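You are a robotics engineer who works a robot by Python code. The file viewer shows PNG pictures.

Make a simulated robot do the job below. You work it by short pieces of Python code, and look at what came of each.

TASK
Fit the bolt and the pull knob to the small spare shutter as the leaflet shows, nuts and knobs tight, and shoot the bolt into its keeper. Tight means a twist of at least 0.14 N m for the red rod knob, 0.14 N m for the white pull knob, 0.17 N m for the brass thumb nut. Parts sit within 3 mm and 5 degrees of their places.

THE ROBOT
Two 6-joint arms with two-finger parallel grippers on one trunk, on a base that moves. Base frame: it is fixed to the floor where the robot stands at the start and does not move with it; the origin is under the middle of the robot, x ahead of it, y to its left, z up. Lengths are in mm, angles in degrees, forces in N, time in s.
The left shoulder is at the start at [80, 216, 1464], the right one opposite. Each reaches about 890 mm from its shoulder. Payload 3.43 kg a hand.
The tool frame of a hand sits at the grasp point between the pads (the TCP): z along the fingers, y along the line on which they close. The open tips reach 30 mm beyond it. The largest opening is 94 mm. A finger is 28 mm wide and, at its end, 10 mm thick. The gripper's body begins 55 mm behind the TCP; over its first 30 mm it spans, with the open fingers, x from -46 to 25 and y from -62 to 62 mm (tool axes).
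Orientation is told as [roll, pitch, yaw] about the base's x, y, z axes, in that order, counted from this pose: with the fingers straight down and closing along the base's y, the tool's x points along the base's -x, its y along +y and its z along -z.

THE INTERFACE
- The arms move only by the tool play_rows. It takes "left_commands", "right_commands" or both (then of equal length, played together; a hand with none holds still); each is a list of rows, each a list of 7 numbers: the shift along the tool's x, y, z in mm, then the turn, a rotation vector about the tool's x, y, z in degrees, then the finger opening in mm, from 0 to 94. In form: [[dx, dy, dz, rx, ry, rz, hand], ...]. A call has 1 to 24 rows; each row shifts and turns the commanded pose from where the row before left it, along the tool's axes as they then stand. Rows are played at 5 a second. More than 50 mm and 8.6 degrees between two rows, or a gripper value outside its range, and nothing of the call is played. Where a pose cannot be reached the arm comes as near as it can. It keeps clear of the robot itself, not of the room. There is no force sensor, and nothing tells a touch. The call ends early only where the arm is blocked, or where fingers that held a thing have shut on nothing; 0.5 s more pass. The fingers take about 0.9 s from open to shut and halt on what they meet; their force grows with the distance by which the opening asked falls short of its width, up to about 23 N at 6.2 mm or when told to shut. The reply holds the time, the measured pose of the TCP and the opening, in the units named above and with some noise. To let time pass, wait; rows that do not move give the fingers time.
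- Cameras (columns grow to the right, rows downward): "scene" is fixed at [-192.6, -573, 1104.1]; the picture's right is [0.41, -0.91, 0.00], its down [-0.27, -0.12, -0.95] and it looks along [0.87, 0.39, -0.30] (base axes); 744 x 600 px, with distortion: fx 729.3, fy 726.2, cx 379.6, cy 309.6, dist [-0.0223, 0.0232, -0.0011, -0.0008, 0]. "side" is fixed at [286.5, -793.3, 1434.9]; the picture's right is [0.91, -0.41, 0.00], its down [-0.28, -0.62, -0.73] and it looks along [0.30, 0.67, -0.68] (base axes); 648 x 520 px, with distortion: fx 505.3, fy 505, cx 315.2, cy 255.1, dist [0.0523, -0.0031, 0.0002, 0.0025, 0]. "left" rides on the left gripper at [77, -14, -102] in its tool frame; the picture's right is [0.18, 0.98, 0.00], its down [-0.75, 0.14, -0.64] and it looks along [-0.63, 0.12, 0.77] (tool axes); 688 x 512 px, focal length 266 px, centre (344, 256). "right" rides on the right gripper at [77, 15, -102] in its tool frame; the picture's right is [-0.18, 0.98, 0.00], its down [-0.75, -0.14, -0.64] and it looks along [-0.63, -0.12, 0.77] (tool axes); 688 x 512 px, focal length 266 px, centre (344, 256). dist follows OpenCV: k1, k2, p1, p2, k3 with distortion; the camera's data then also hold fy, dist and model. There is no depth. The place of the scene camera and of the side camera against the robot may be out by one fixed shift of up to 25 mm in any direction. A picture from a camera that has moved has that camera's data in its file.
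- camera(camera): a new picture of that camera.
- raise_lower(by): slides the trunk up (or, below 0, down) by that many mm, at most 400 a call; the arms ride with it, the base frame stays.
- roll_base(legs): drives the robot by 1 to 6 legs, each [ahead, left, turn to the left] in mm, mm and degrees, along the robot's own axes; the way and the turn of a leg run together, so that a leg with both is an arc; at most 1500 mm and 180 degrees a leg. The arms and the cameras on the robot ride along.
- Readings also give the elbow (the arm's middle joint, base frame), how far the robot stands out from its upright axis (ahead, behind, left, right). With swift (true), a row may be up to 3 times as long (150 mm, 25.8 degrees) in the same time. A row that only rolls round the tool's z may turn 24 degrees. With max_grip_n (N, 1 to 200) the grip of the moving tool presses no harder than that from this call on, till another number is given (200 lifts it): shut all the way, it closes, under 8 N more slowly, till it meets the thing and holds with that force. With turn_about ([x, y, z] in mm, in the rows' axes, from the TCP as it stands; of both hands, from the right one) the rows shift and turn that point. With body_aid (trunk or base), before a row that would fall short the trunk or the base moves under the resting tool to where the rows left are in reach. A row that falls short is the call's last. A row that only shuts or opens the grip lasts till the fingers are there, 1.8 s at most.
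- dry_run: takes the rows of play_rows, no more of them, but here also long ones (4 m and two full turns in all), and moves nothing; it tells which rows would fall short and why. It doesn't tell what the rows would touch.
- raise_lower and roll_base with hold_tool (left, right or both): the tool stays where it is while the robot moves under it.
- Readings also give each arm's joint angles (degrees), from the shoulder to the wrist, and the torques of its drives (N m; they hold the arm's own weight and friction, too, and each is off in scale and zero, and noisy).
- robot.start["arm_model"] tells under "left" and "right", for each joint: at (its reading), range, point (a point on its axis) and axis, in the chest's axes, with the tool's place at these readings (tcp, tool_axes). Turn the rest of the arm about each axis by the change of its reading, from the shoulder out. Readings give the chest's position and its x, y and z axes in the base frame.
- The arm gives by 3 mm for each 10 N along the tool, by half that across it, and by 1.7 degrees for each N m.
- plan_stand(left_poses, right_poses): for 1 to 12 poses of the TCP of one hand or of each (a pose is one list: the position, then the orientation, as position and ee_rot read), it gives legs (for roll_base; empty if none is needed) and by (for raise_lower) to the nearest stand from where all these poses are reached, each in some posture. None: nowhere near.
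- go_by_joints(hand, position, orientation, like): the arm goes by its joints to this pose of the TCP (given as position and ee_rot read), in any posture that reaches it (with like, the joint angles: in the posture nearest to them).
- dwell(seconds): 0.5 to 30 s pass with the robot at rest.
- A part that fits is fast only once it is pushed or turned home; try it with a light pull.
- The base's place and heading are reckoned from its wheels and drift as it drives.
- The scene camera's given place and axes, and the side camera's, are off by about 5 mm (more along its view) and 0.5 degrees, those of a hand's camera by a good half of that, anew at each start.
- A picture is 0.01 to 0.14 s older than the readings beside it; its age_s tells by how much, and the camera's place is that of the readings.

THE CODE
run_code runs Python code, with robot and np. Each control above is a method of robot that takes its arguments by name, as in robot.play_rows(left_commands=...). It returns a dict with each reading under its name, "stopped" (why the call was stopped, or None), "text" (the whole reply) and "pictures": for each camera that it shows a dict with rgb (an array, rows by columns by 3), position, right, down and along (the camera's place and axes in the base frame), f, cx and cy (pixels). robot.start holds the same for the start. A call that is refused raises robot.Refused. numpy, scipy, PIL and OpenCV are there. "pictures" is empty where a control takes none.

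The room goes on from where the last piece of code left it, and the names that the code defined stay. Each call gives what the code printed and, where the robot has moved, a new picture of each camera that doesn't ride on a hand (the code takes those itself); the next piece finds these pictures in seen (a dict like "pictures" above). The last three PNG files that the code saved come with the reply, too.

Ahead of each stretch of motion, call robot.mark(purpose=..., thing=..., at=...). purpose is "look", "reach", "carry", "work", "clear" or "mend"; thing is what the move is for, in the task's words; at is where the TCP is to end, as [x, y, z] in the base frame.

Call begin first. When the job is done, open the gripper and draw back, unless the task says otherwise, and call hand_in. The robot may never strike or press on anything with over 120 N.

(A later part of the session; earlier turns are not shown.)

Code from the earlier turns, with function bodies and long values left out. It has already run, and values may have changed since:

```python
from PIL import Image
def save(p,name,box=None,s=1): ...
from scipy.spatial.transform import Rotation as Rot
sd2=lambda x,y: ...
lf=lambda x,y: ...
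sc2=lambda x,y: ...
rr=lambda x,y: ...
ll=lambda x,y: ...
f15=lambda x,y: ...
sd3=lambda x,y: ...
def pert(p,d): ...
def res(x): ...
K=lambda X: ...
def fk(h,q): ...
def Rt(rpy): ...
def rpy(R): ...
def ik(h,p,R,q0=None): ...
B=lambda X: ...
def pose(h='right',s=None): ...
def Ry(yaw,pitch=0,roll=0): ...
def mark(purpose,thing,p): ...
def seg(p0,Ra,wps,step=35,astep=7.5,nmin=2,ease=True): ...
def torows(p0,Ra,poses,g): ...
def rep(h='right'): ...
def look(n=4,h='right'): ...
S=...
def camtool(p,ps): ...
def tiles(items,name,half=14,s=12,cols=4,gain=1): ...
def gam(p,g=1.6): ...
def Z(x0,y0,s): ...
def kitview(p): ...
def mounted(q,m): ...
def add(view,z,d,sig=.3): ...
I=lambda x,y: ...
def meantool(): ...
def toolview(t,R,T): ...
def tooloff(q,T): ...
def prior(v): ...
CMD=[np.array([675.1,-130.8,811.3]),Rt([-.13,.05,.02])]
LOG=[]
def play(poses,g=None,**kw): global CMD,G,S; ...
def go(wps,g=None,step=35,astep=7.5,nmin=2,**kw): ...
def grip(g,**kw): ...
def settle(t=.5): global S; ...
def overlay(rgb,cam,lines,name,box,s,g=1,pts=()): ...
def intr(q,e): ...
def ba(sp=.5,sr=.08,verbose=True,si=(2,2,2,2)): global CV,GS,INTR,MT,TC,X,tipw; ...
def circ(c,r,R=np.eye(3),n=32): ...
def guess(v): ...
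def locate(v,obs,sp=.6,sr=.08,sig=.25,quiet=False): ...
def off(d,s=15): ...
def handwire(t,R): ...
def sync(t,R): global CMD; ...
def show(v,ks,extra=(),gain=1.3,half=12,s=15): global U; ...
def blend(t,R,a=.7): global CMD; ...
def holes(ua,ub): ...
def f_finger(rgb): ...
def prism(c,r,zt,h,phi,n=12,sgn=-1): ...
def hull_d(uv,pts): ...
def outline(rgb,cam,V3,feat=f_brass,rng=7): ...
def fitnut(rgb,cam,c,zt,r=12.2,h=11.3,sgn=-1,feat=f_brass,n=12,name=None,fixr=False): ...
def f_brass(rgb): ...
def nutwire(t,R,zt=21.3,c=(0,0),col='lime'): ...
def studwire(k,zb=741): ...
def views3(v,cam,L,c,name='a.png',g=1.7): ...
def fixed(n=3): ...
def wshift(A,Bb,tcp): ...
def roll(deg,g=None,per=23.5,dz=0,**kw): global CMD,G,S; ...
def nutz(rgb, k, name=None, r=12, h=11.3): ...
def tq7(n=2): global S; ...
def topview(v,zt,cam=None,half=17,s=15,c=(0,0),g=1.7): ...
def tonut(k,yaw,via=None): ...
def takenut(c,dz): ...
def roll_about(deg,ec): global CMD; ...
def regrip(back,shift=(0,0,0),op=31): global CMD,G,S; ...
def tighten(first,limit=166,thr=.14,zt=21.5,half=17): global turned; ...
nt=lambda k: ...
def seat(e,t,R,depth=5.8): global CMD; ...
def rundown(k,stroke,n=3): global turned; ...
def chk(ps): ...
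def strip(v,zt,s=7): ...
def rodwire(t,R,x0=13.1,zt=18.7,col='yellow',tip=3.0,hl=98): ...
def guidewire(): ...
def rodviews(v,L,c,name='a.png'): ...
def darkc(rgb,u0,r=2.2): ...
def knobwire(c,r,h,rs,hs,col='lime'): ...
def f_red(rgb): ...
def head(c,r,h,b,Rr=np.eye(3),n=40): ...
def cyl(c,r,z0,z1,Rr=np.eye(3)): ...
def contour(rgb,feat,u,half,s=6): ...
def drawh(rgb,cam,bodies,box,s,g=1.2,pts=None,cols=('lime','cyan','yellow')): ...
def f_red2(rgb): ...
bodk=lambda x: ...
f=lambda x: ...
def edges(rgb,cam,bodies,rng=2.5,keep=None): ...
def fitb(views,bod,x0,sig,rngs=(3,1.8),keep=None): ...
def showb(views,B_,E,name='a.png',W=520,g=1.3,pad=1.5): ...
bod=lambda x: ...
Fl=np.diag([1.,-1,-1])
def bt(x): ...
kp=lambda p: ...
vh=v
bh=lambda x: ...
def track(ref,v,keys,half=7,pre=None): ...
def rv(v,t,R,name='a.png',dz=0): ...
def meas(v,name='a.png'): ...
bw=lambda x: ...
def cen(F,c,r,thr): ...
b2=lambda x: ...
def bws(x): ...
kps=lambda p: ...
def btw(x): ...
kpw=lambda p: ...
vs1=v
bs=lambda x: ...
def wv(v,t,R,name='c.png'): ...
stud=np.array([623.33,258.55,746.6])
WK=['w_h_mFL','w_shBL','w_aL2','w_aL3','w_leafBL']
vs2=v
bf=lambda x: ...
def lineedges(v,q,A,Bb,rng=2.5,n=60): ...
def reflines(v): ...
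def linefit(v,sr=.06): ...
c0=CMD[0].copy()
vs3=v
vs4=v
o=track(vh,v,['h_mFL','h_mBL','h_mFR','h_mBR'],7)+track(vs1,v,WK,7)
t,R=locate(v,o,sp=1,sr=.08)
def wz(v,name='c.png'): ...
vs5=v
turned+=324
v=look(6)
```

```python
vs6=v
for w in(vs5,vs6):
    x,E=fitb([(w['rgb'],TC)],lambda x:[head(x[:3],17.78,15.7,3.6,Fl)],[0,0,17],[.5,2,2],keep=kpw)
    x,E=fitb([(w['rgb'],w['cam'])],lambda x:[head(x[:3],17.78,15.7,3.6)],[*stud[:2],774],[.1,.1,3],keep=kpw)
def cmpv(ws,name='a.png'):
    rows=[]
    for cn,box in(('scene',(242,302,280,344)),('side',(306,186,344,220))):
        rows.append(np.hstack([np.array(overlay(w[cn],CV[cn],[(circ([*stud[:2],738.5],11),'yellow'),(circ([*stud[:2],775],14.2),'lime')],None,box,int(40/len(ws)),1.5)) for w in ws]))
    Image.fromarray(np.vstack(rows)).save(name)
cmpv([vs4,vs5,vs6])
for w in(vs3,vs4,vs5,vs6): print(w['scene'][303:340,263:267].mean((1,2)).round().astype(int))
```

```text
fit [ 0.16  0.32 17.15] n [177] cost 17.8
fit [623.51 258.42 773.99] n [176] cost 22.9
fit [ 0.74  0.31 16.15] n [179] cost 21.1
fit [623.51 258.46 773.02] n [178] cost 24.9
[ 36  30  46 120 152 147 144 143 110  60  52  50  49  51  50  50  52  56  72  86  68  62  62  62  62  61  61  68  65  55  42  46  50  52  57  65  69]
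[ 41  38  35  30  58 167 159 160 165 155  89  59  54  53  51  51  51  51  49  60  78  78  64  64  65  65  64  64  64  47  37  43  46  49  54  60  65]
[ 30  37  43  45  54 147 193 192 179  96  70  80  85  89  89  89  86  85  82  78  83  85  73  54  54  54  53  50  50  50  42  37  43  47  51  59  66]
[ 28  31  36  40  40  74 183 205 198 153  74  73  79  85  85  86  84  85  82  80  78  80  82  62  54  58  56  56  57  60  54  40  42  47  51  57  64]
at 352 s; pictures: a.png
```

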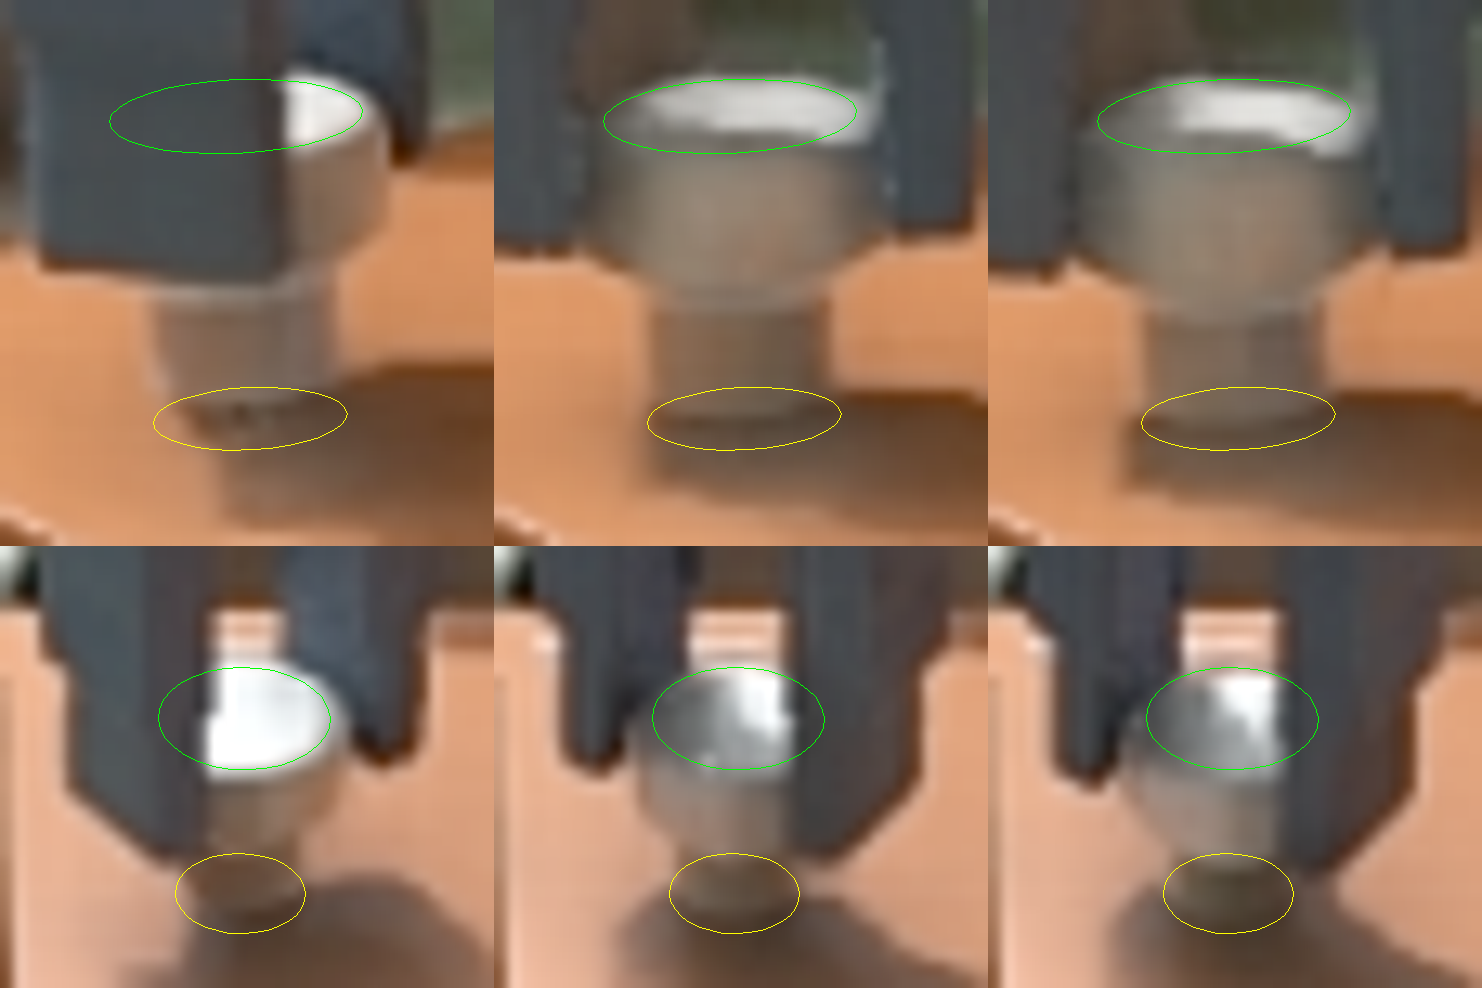

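```python
ws=[vs6]
for i in range(2):
    regrip(324,np.array([.1,.1,-.65]),op=43);assert 32<S['right_finger_gap']<37
    tq=roll(324);turned+=324;v=look(4);v.update(fixed(6));wz(v);ws.append(v)
    x,E=fitb([(v['rgb'],v['cam'])],lambda x:[head(x[:3],17.78,15.7,3.6)],[*stud[:2],772],[.1,.1,3],keep=kpw)
    if tq>.13: break
print(turned);cmpv(ws)
```

```text
t 356.9 cmd [622.62 258.16 790.05] yaw -160.0 err [ 0.12  0.47 -0.45] rot [-0.28 -0.1  -0.19] gap 34.3 q7 -162.1 tq [-1.0, 17.64, 0.33, 10.43, 0.71, 0.13, -0.02] cz 1283.8
t 360.1 yaw -124.0 z 790.1 err [-0.72  1.19 -1.55] rot [ 0.06  0.08 -0.09] gap 34.3 q7 161.7 tq [0.25, 18.33, 0.28, 10.33, -0.02, 0.04, -0.01]
fit [ 0.02  0.29 16.12] n [177] cost 13.3
4 tool [623.53 258.57 788.83] top [623.76 258.44 772.71]
fit [623.48 258.43 772.37] n [176] cost 16.4
t 365.1 cmd [622.72 258.26 789.4 ] yaw -160.0 err [ 0.01  0.14 -0.2 ] rot [-0.13  0.06 -0.29] gap 34.2 q7 -162.0 tq [-0.74, 17.62, 0.37, 10.17, 0.59, 0.03, -0.01] cz 1283.8
t 368.4 yaw -124.0 z 789.4 err [ 0.41  1.51 -1.6 ] rot [ 0.    0.   -0.49] gap 34.2 q7 162.2 tq [-0.56, 17.02, 0.32, 9.71, 0.57, -0.46, 0.06]
fit [-0.25  0.33 16.13] n [175] cost 16.0
5 tool [623.69 258.92 788.16] top [623.82 258.55 772.03]
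fit [623.47 258.46 771.5 ] n [172] cost 17.3
1221
at 368 s; pictures: scene, side, c.png, a.png
```

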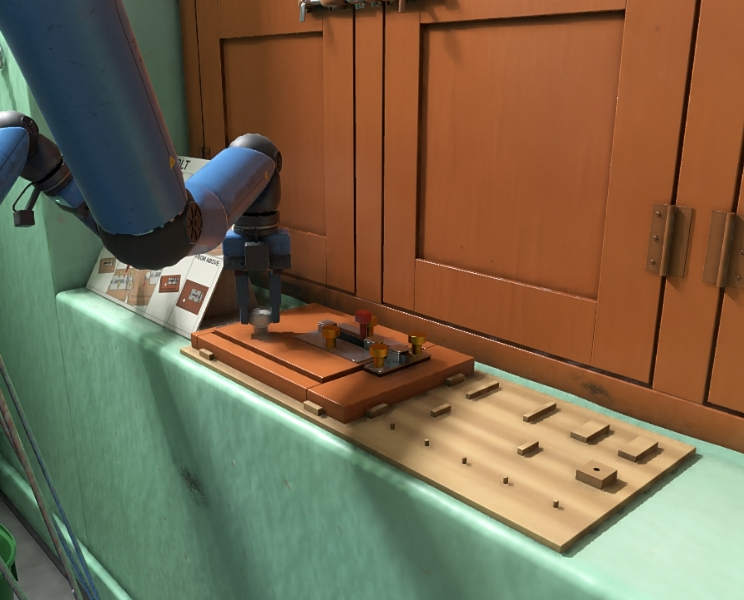

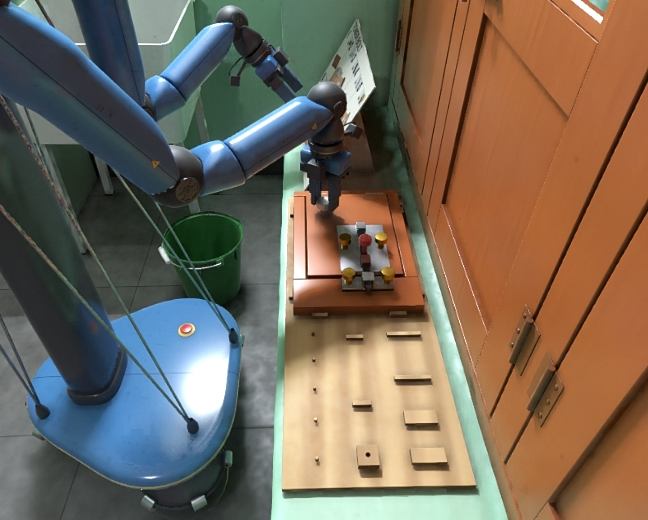

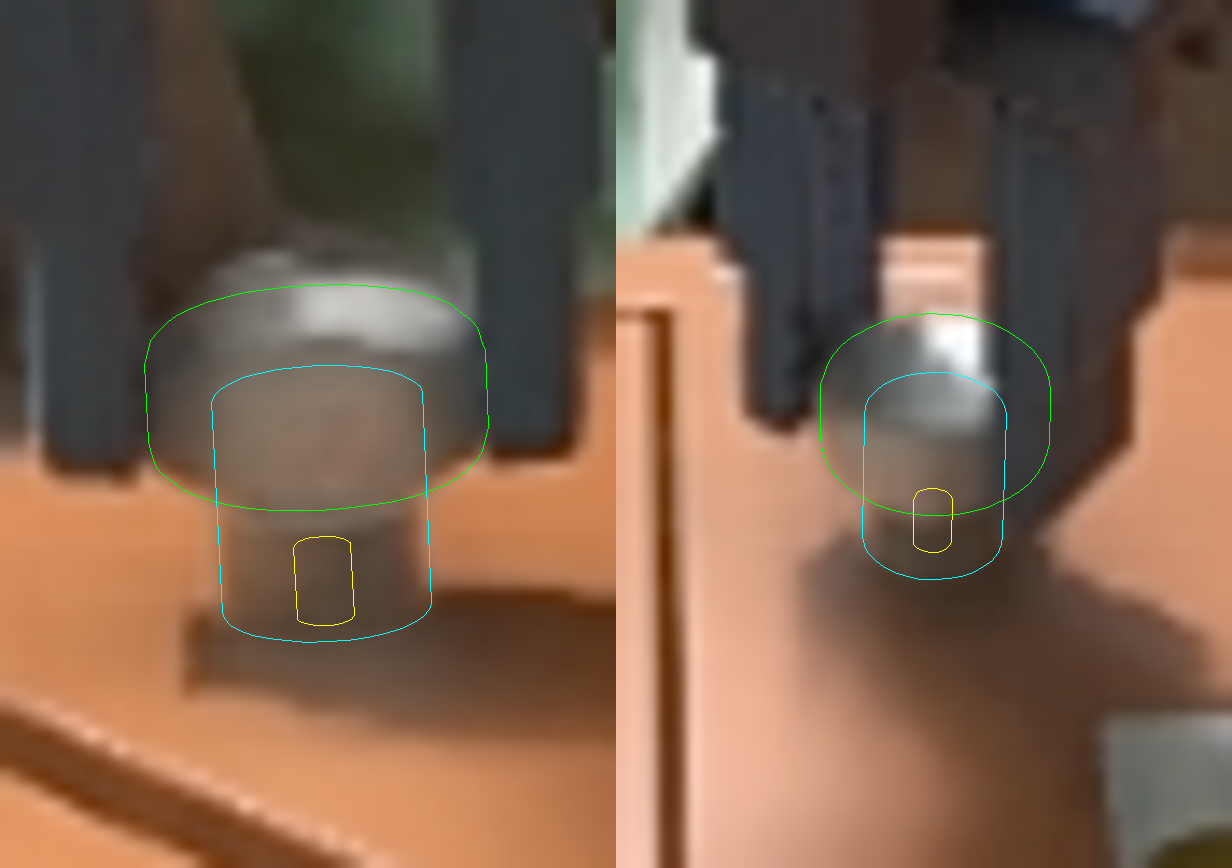

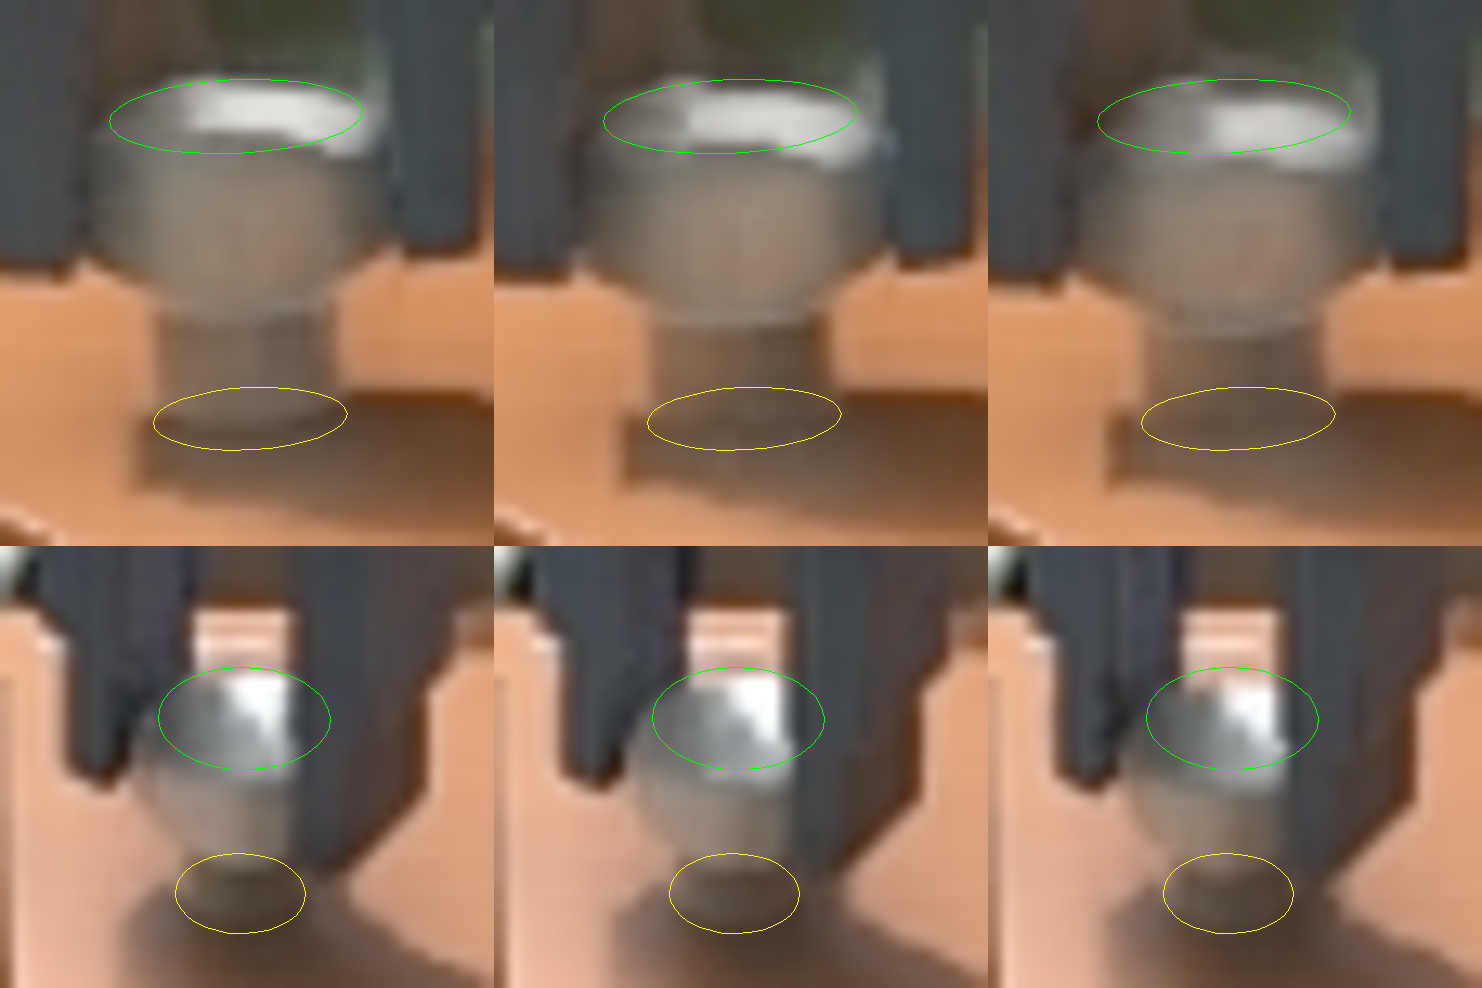

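```python
regrip(324,np.array([.1,-.2,-.5]),op=43);assert 32<S['right_finger_gap']<37
tq=roll(228);turned+=228
while tq<.21 and S['right_joint angles'][6]<152:
    a=14 if tq<.09 else 8
    tq=roll(a);turned+=a
print(turned);v=look(4);v.update(fixed(6));ws.append(v);cmpv(ws[-3:]);save(gam(v,1.1),'b.png',s=1.3)
```

```text
t 373.7 cmd [622.82 258.06 788.9 ] yaw -160.0 err [-0.24  0.17 -0.5 ] rot [-0.15 -0.16 -0.29] gap 34.0 q7 -162.0 tq [0.16, 18.56, 0.27, 10.55, -0.06, 0.1, 0.0] cz 1283.7
t 376.2 yaw -28.0 z 788.9 err [-0.33  0.13 -1.  ] rot [-0.09  0.05 -0.09] gap 33.8 q7 65.8 tq [0.26, 18.47, 0.26, 10.5, 0.04, 0.24, 0.26]
1449
at 376 s; pictures: scene, side, a.png, b.png
```

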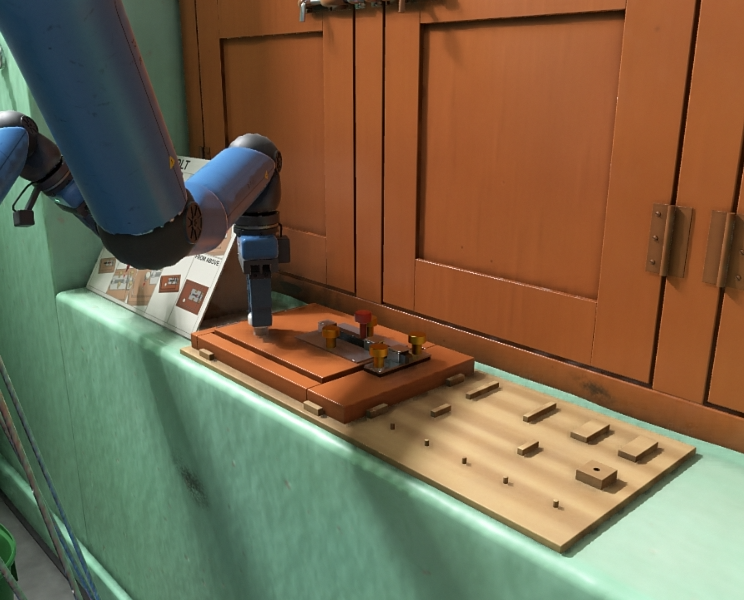

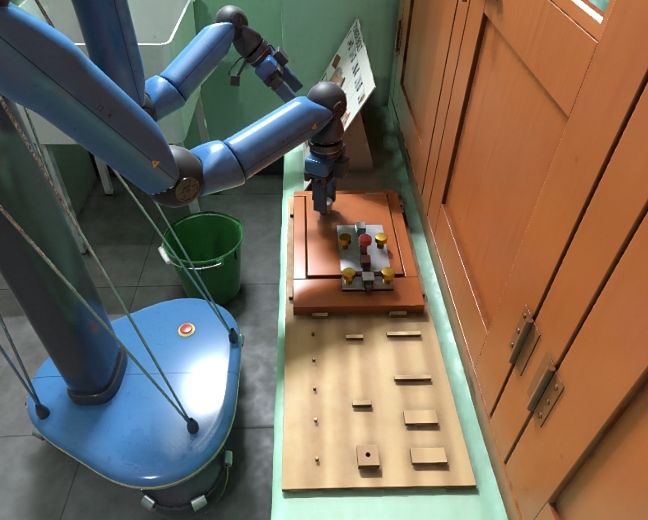

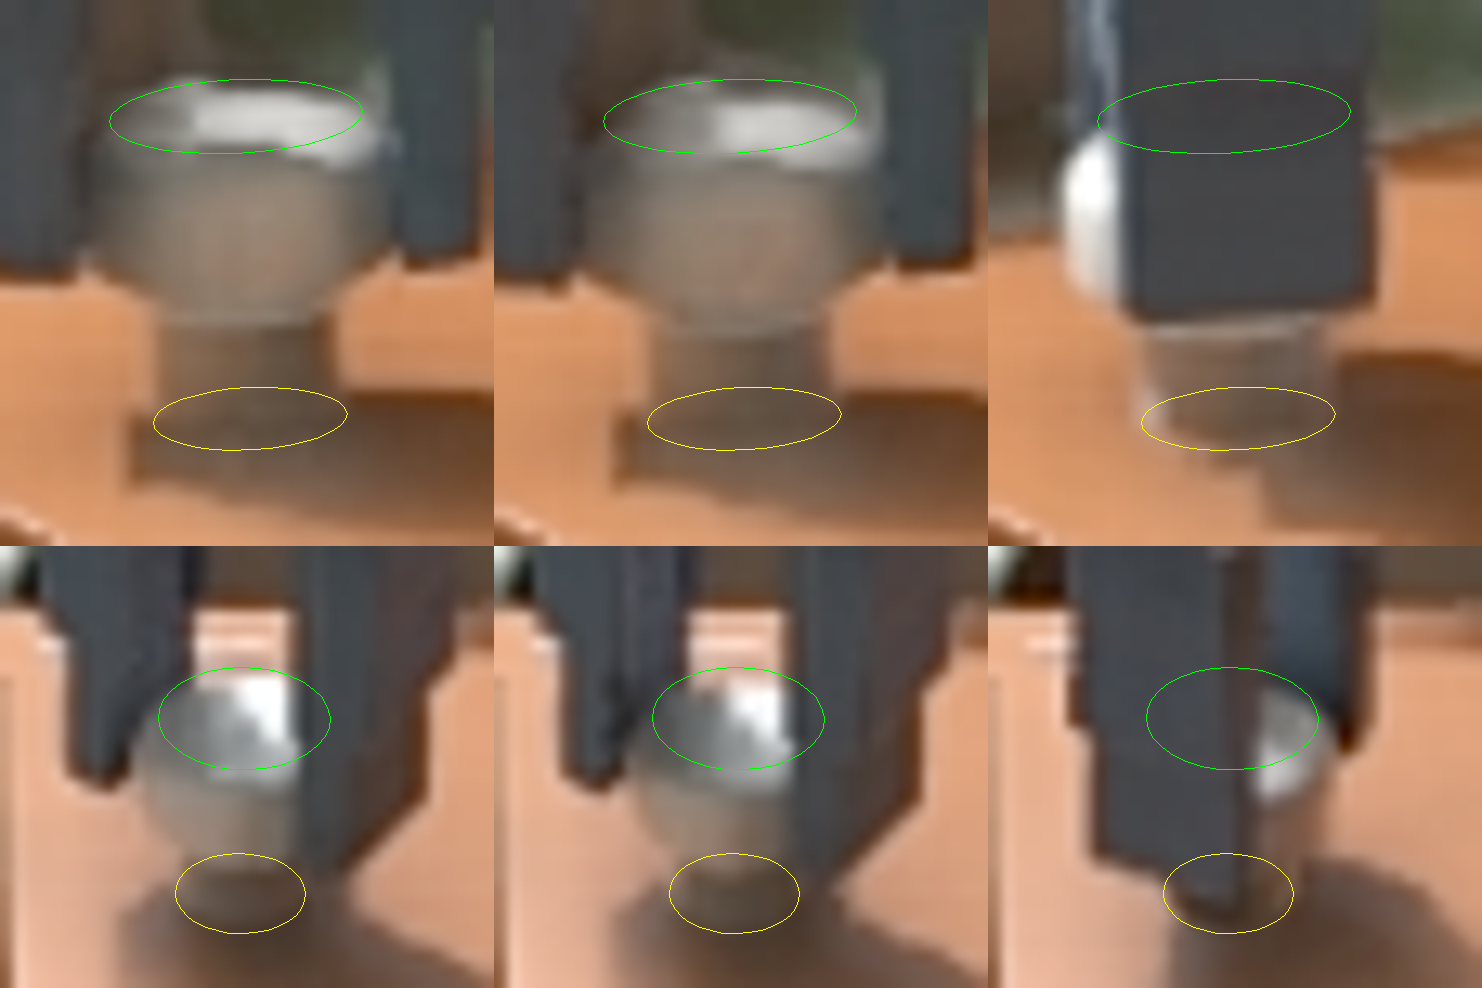

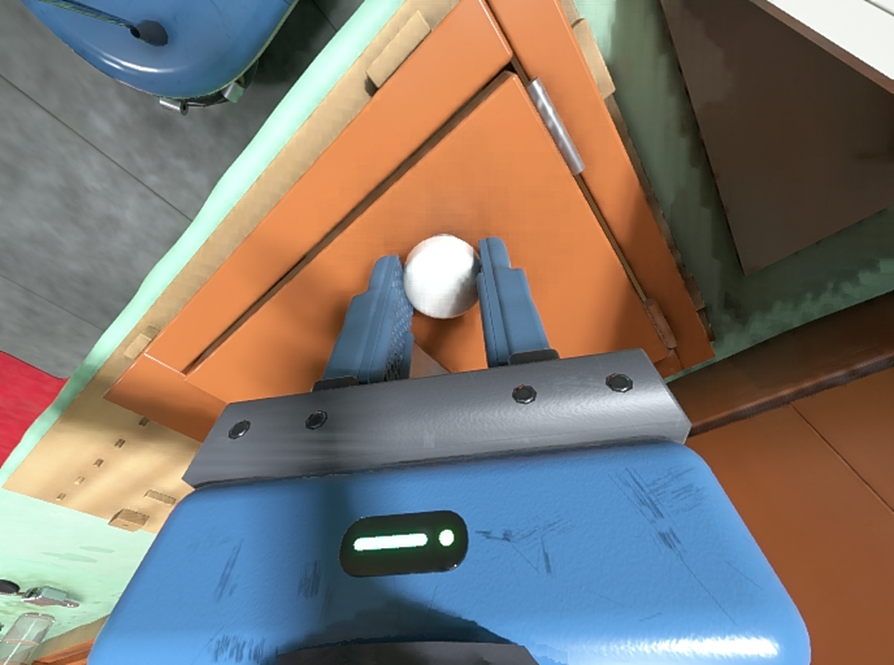

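```python
r=robot.camera(camera='right');print([k for k in r if k not in('pictures','text')])
if 'right_joint torques' in r: print([robot.camera(camera='right')['right_joint torques'][6] for i in range(6)])
else: settle(.5)
print([(l[2]['time_s'],l[2]['right_joint torques'][6],l[2]['right_finger_gap'],np.round(l[0][:2]).tolist()) for l in LOG if l[2]['right_joint torques'][6]>.09])
fr=[l[2]['right_joint torques'][6] for l in LOG if l[2]['right_joint torques'][6]<=.09];print(np.mean(fr),np.std(fr))
```

```text
['stopped', 'taken']
t 376.7 err [-0.33  0.13 -1.  ] rot [-0.09  0.05 -0.09] gap 33.8 q [-37.5, 23.5, 0.0, 78.0, 0.0, -101.6, 65.8] tq [0.42, 18.61, 0.26, 10.62, -0.07, 0.17, 0.2]
[(100.1, 0.13, 23.6, [660.0, 41.0]), (100.9, 0.1, 23.7, [660.0, 41.0]), (102.6, 0.1, 23.6, [660.0, 41.0]), (103.5, 0.18, 23.6, [660.0, 41.0]), (105.0, 0.1, 23.5, [660.0, 41.0]), (111.6, 0.17, 23.3, [661.0, 41.0]), (112.3, 0.21, 23.4, [661.0, 41.0]), (112.8, 0.2, 23.2, [661.0, 41.0]), (158.1, 0.24, 23.5, [732.0, 40.0]), (158.7, 0.2, 23.5, [732.0, 40.0]), (204.9, 0.19, 23.6, [733.0, 138.0]), (205.6, 0.17, 23.6, [733.0, 138.0]), (252.6, 0.18, 23.7, [660.0, 138.0]), (253.1, 0.18, 23.7, [660.0, 138.0]), (325.1, 0.21, 22.6, [697.0, 109.0]), (325.7, 0.2, 22.6, [697.0, 109.0]), (376.2, 0.26, 33.8, [623.0, 258.0])]
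0.01956521739130435 0.033480277425755246
at 377 s; pictures: scene, side
```

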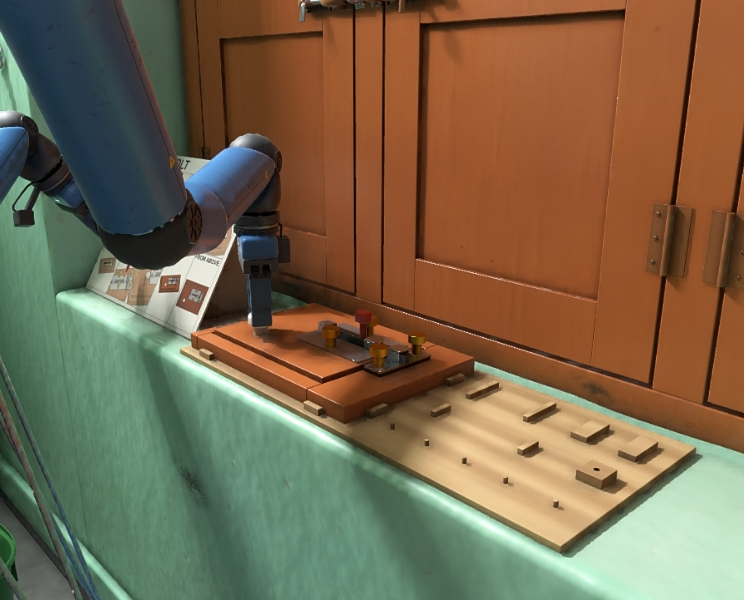

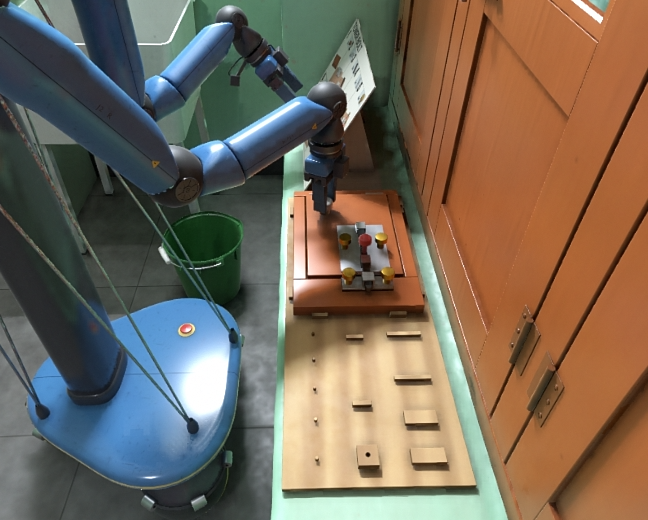

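```python
end=np.array([565,265,875.])
wps=[(CMD[0]+[0,0,30],CMD[1],1.7),(end,Ry(-20))]
pp=seg(CMD[0],CMD[1],wps,30);chk(pp)
r=robot.dry_run(right_commands=torows(CMD[0],CMD[1],pp,60));print(r['text'][:300]);assert 'every row is in reach' in r['text']
mark('clear','white pull knob',end);grip(50);play(pp,70)
v=look(8);v.update(fixed(10));save(gam(v,1.1),'a.png',s=1.5);save(v['side'],'b.png',(280,180,440,325),6);save(v['scene'],'c.png',(175,285,485,430),4.5)
```

```text
q min [ -43.   21.   -0.   79.    0. -119.   63.    0.] max [ -38.   24.    0.   98.    0. -103.   66.    0.]
right hand would fall short: row 5, 6 (row 5: joint 5 at its end (1 is at the shoulder); short by 8.0 mm and 1.0 degrees; the last pose is in reach with the trunk moved by 50.0 mm; with body_aid the robot looks for a place from which the rows are in reach)
Traceback (most recent call last):
  File "code135", line 4, in <module>
    r=robot.dry_run(right_commands=torows(CMD[0],CMD[1],pp,60));print(r['text'][:300]);assert 'every row is in reach' in r['text']
                                                                                              ^^^^^^^^^^^^^^^^^^^^^^^^^^^^^^^^^^^^
AssertionError
at 377 s; pictures: scene, side
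```

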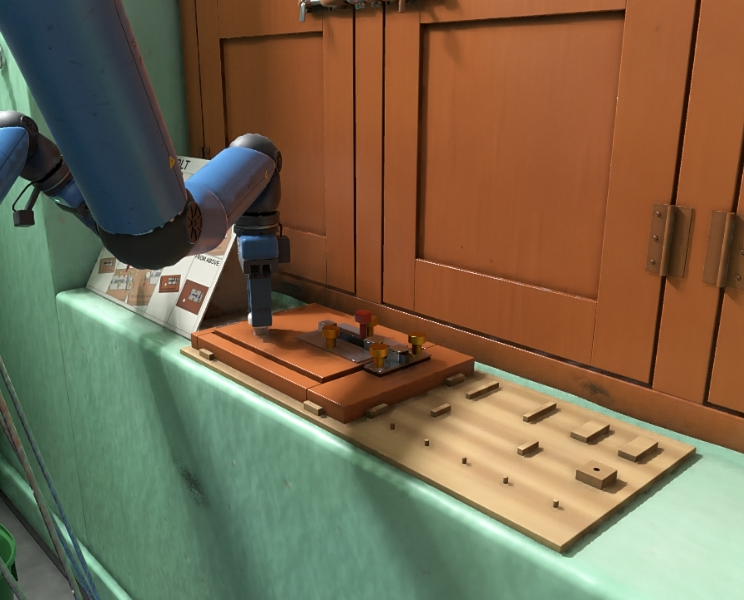

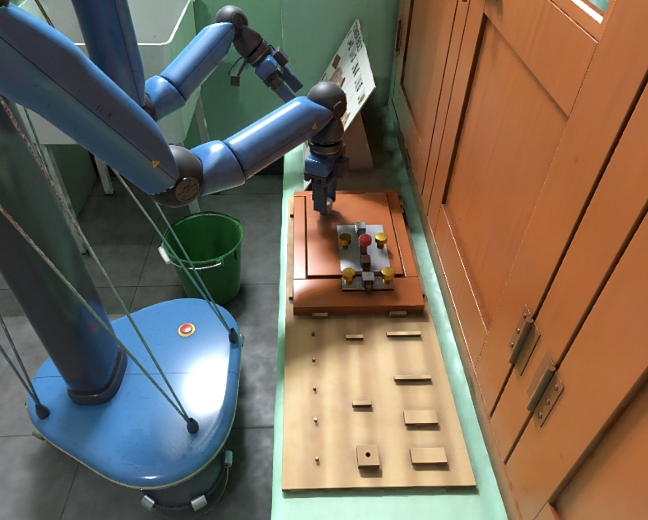

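```python
end=np.array([590,215,900.]);Re=Rot.from_rotvec(np.radians(18)*np.array([np.sin(.63),-np.cos(.63),0])).as_matrix()@Ry(-10)
wps=[(CMD[0]+[0,0,30],CMD[1],1.7),(end,Re)]
pp=seg(CMD[0],CMD[1],wps,30);chk(pp)
r=robot.dry_run(right_commands=torows(CMD[0],CMD[1],pp,60));print(r['text'][:300]);assert 'every row is in reach' in r['text']
mark('clear','white pull knob',end);grip(50);play(pp,80)
v=look(8);v.update(fixed(10));save(gam(v,1.1),'a.png',s=1.5);save(v['side'],'b.png',(280,180,440,325),6);save(v['scene'],'c.png',(175,285,485,430),4.5)
```

```text
q min [ -38.   11.   -0.   79.   -1. -109.   46.    0.] max [ -36.   24.    0.  116.    0. -103.   66.    0.]
every row is in reach
t 377.2 cmd [622.82 258.06 788.9 ] yaw -28.0 err [-0.23  0.94 -0.3 ] rot [ 0.    0.   -0.09] gap 49.9 q7 65.8 tq [0.14, 17.18, 0.32, 9.36, -0.06, -0.03, 0.05] cz 1283.8
t 379.1 cmd [590. 215. 900.] yaw -11.4 err [-0.69  1.36  1.6 ] rot [ 0.11 -0.05 -0.33] gap 79.7 q7 46.2 tq [0.18, 11.41, 0.38, 9.55, -0.02, 0.33, -0.05] cz 1283.7
at 379 s; pictures: scene, side, a.png, b.png, c.png
```

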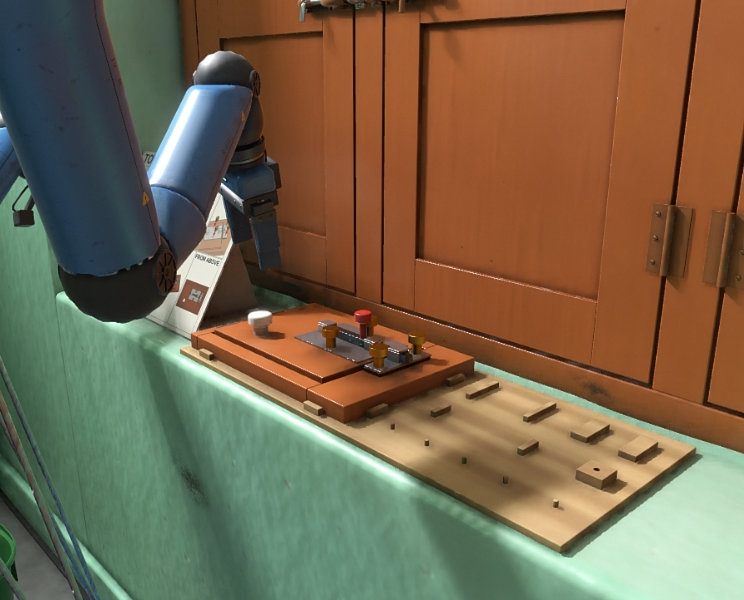

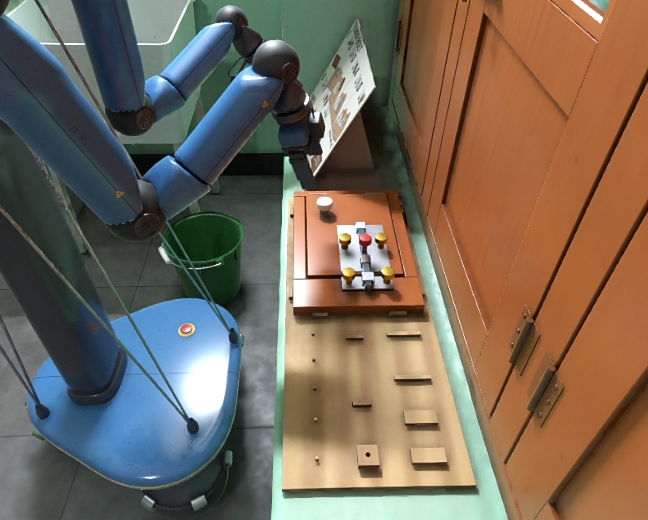

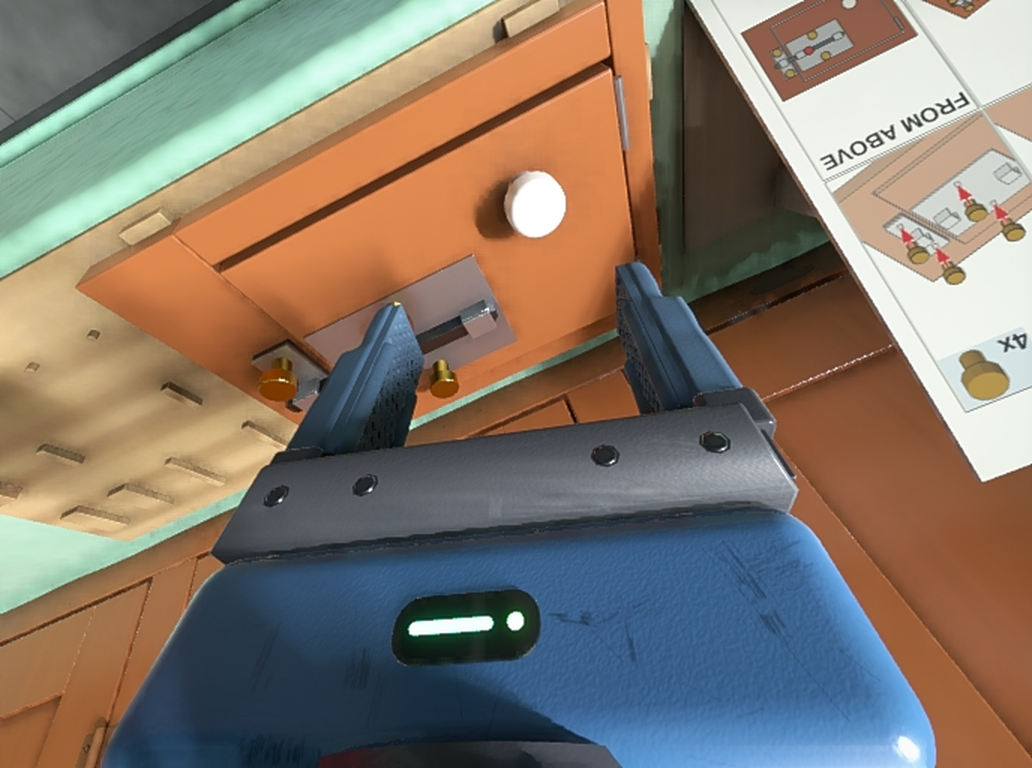

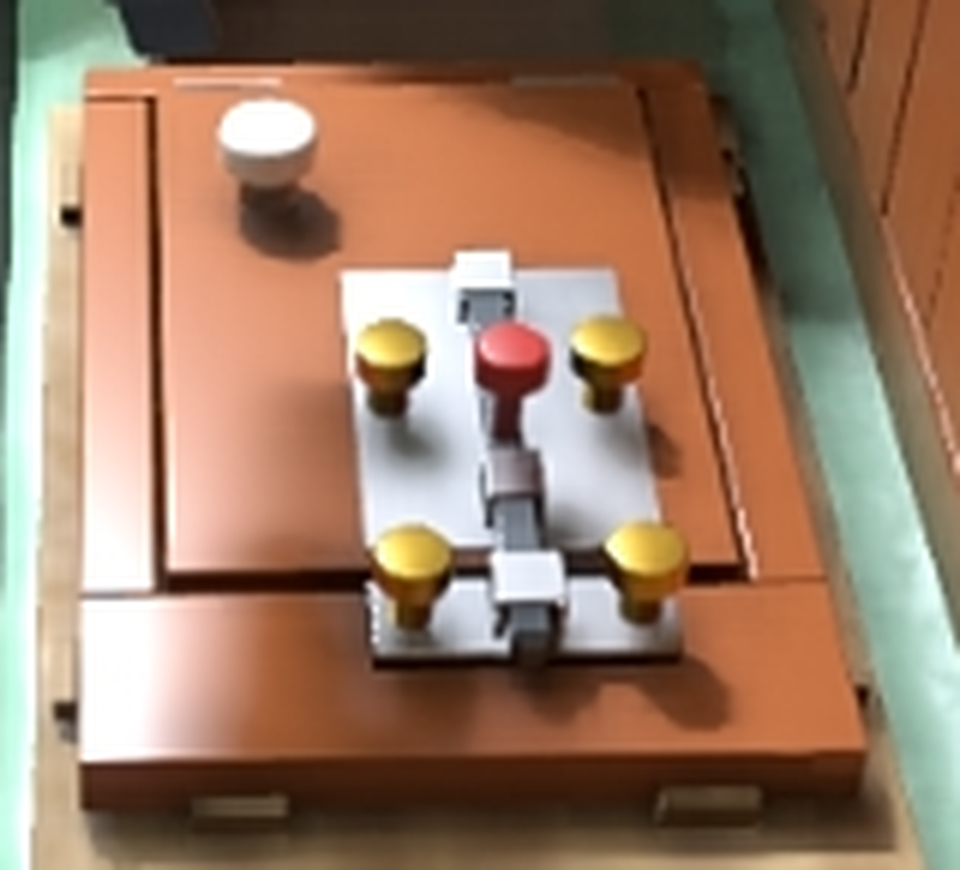

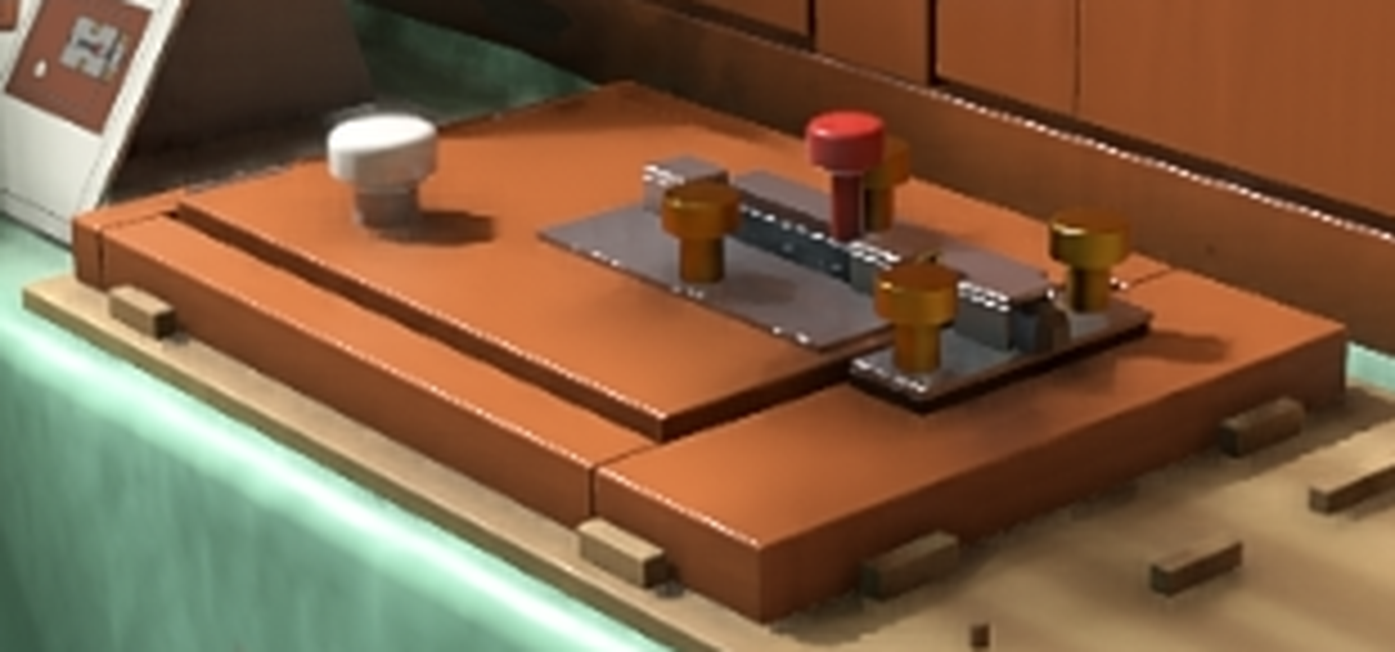

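```python
vw=[(v['scene'],CV['scene']),(v['side'],CV['side'])]
b1=lambda x:[head(x[:3],12.21,12.73,2.09),cyl(x[:3],4.67,8,37.66)]
x1,E1=fitb(vw,b1,[696.1,111.5,791.6],[3,3,3],rngs=(2,1.3))
b2=lambda x:[head(x[:3],17.9,15.8,3.6),cyl(x[:3],11,8,31.7)]
x2,E2=fitb(vw,b2,[623.4,258.7,770.4],[3,3,3],rngs=(2,1.3))
showb(vw,b1(x1),E1,'a.png');a=np.array(Image.open('a.png'));showb(vw,b2(x2),E2,'a.png');Image.fromarray(np.vstack([a,np.array(Image.open('a.png'))])).save('a.png')
# tail of the rod from the hand picture taken over the white knob
Image.fromarray(np.hstack([topview(w,750.9,w['cam'],half=15,s=16,c=(696,205),g=1.4) for w in(vs1,vs2,ws[-2])])).save('b.png')
st=robot.start['pictures'];Image.fromarray(np.vstack([np.hstack([st['scene']['rgb'][:520,:648],v['scene'][:520,:648]]),np.hstack([st['side']['rgb'],v['side']])])).save('c.png')
print(S['left_finger_gap'],S['right_finger_gap'])
```

```text
fit [695.65 110.58 792.23] n [111, 69] cost 18.8
fit [623.32 259.31 770.7 ] n [109, 67] cost 12.6
94.0 79.7
at 379 s; pictures: a.png, b.png, c.png
```

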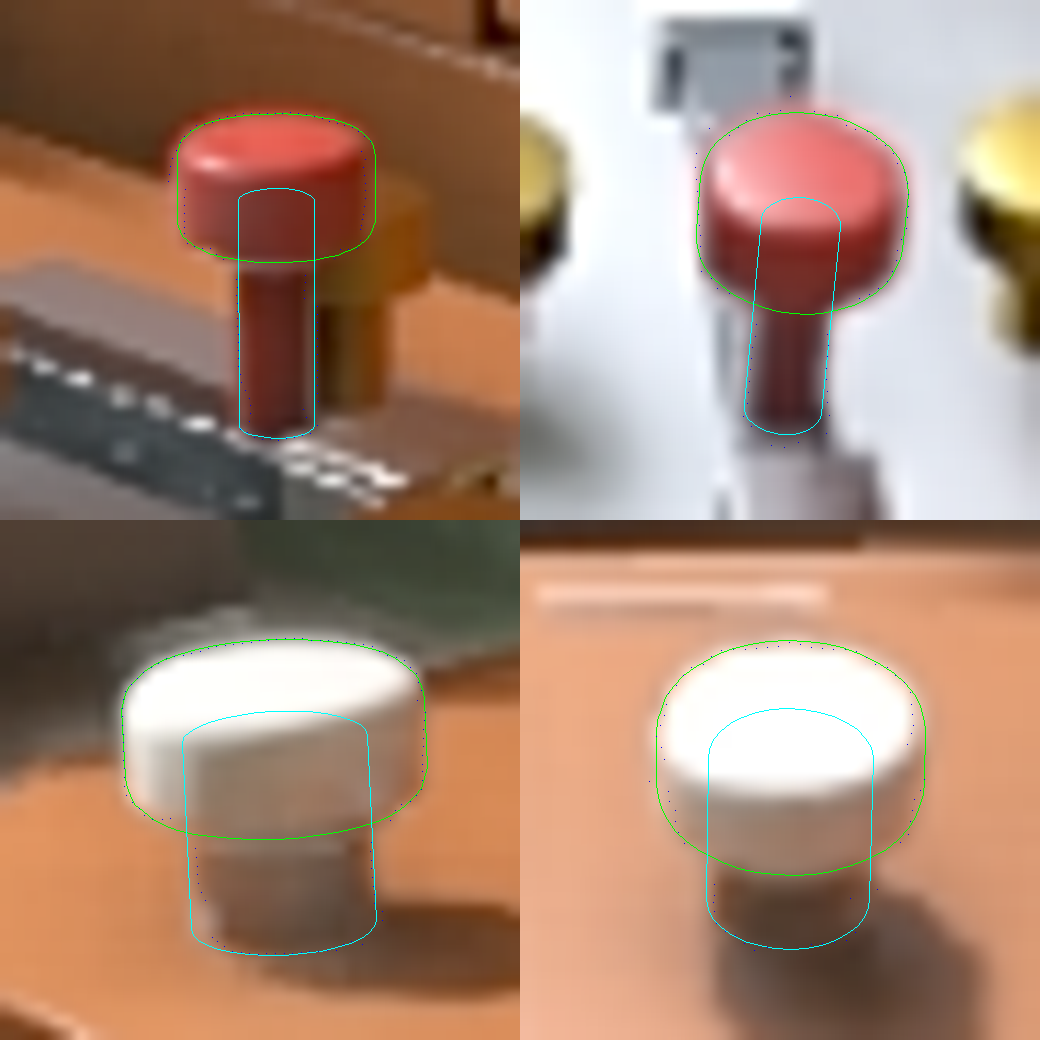

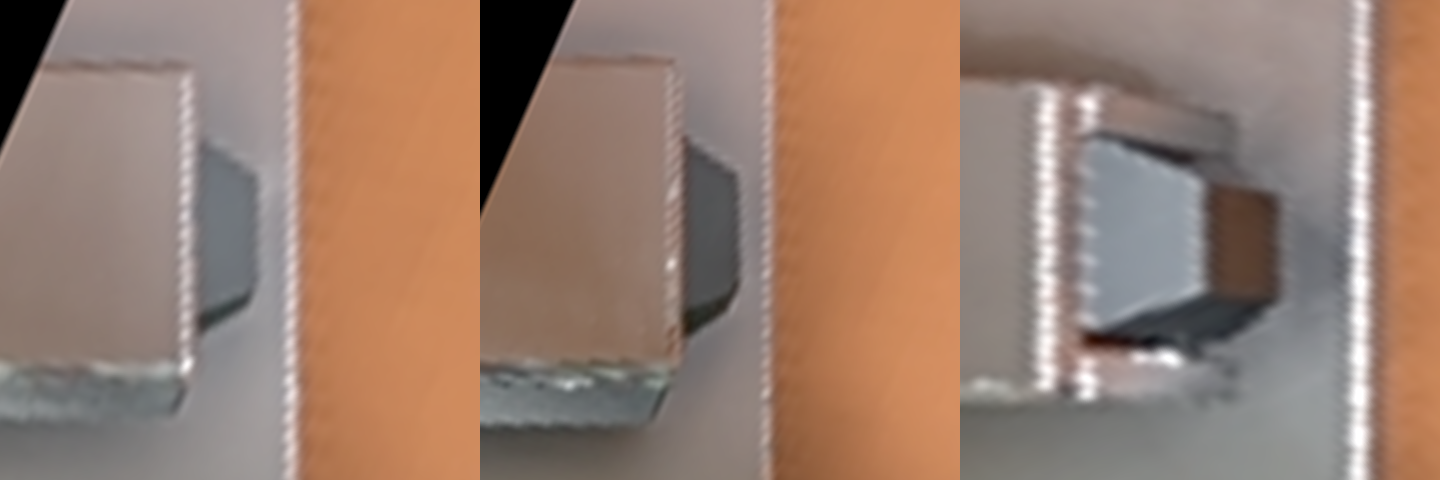

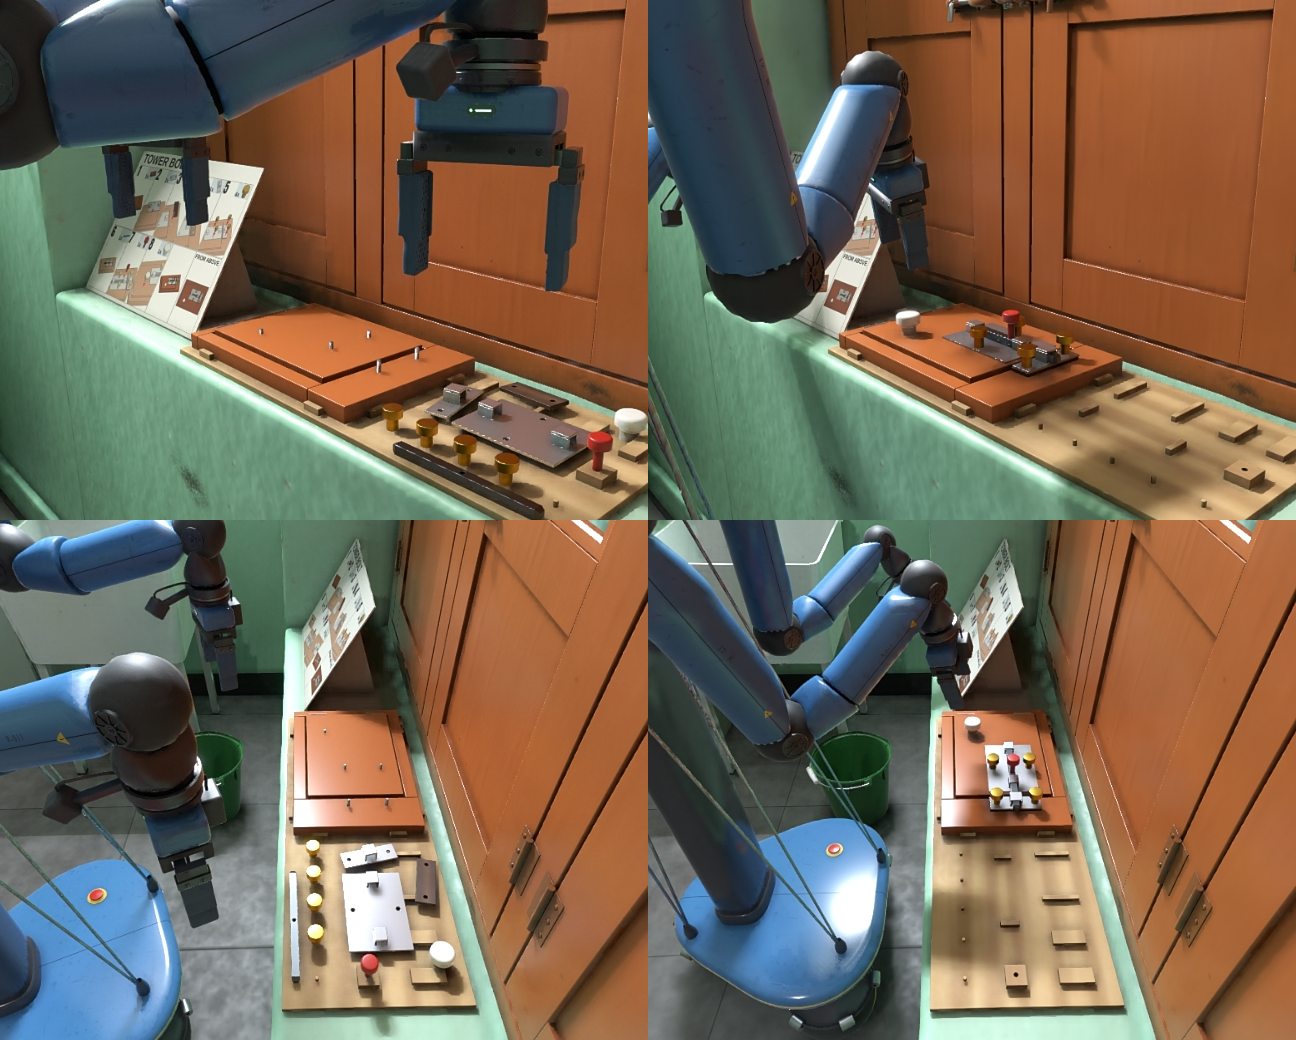

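Request:
hand_in()

```text
Handed in.
```

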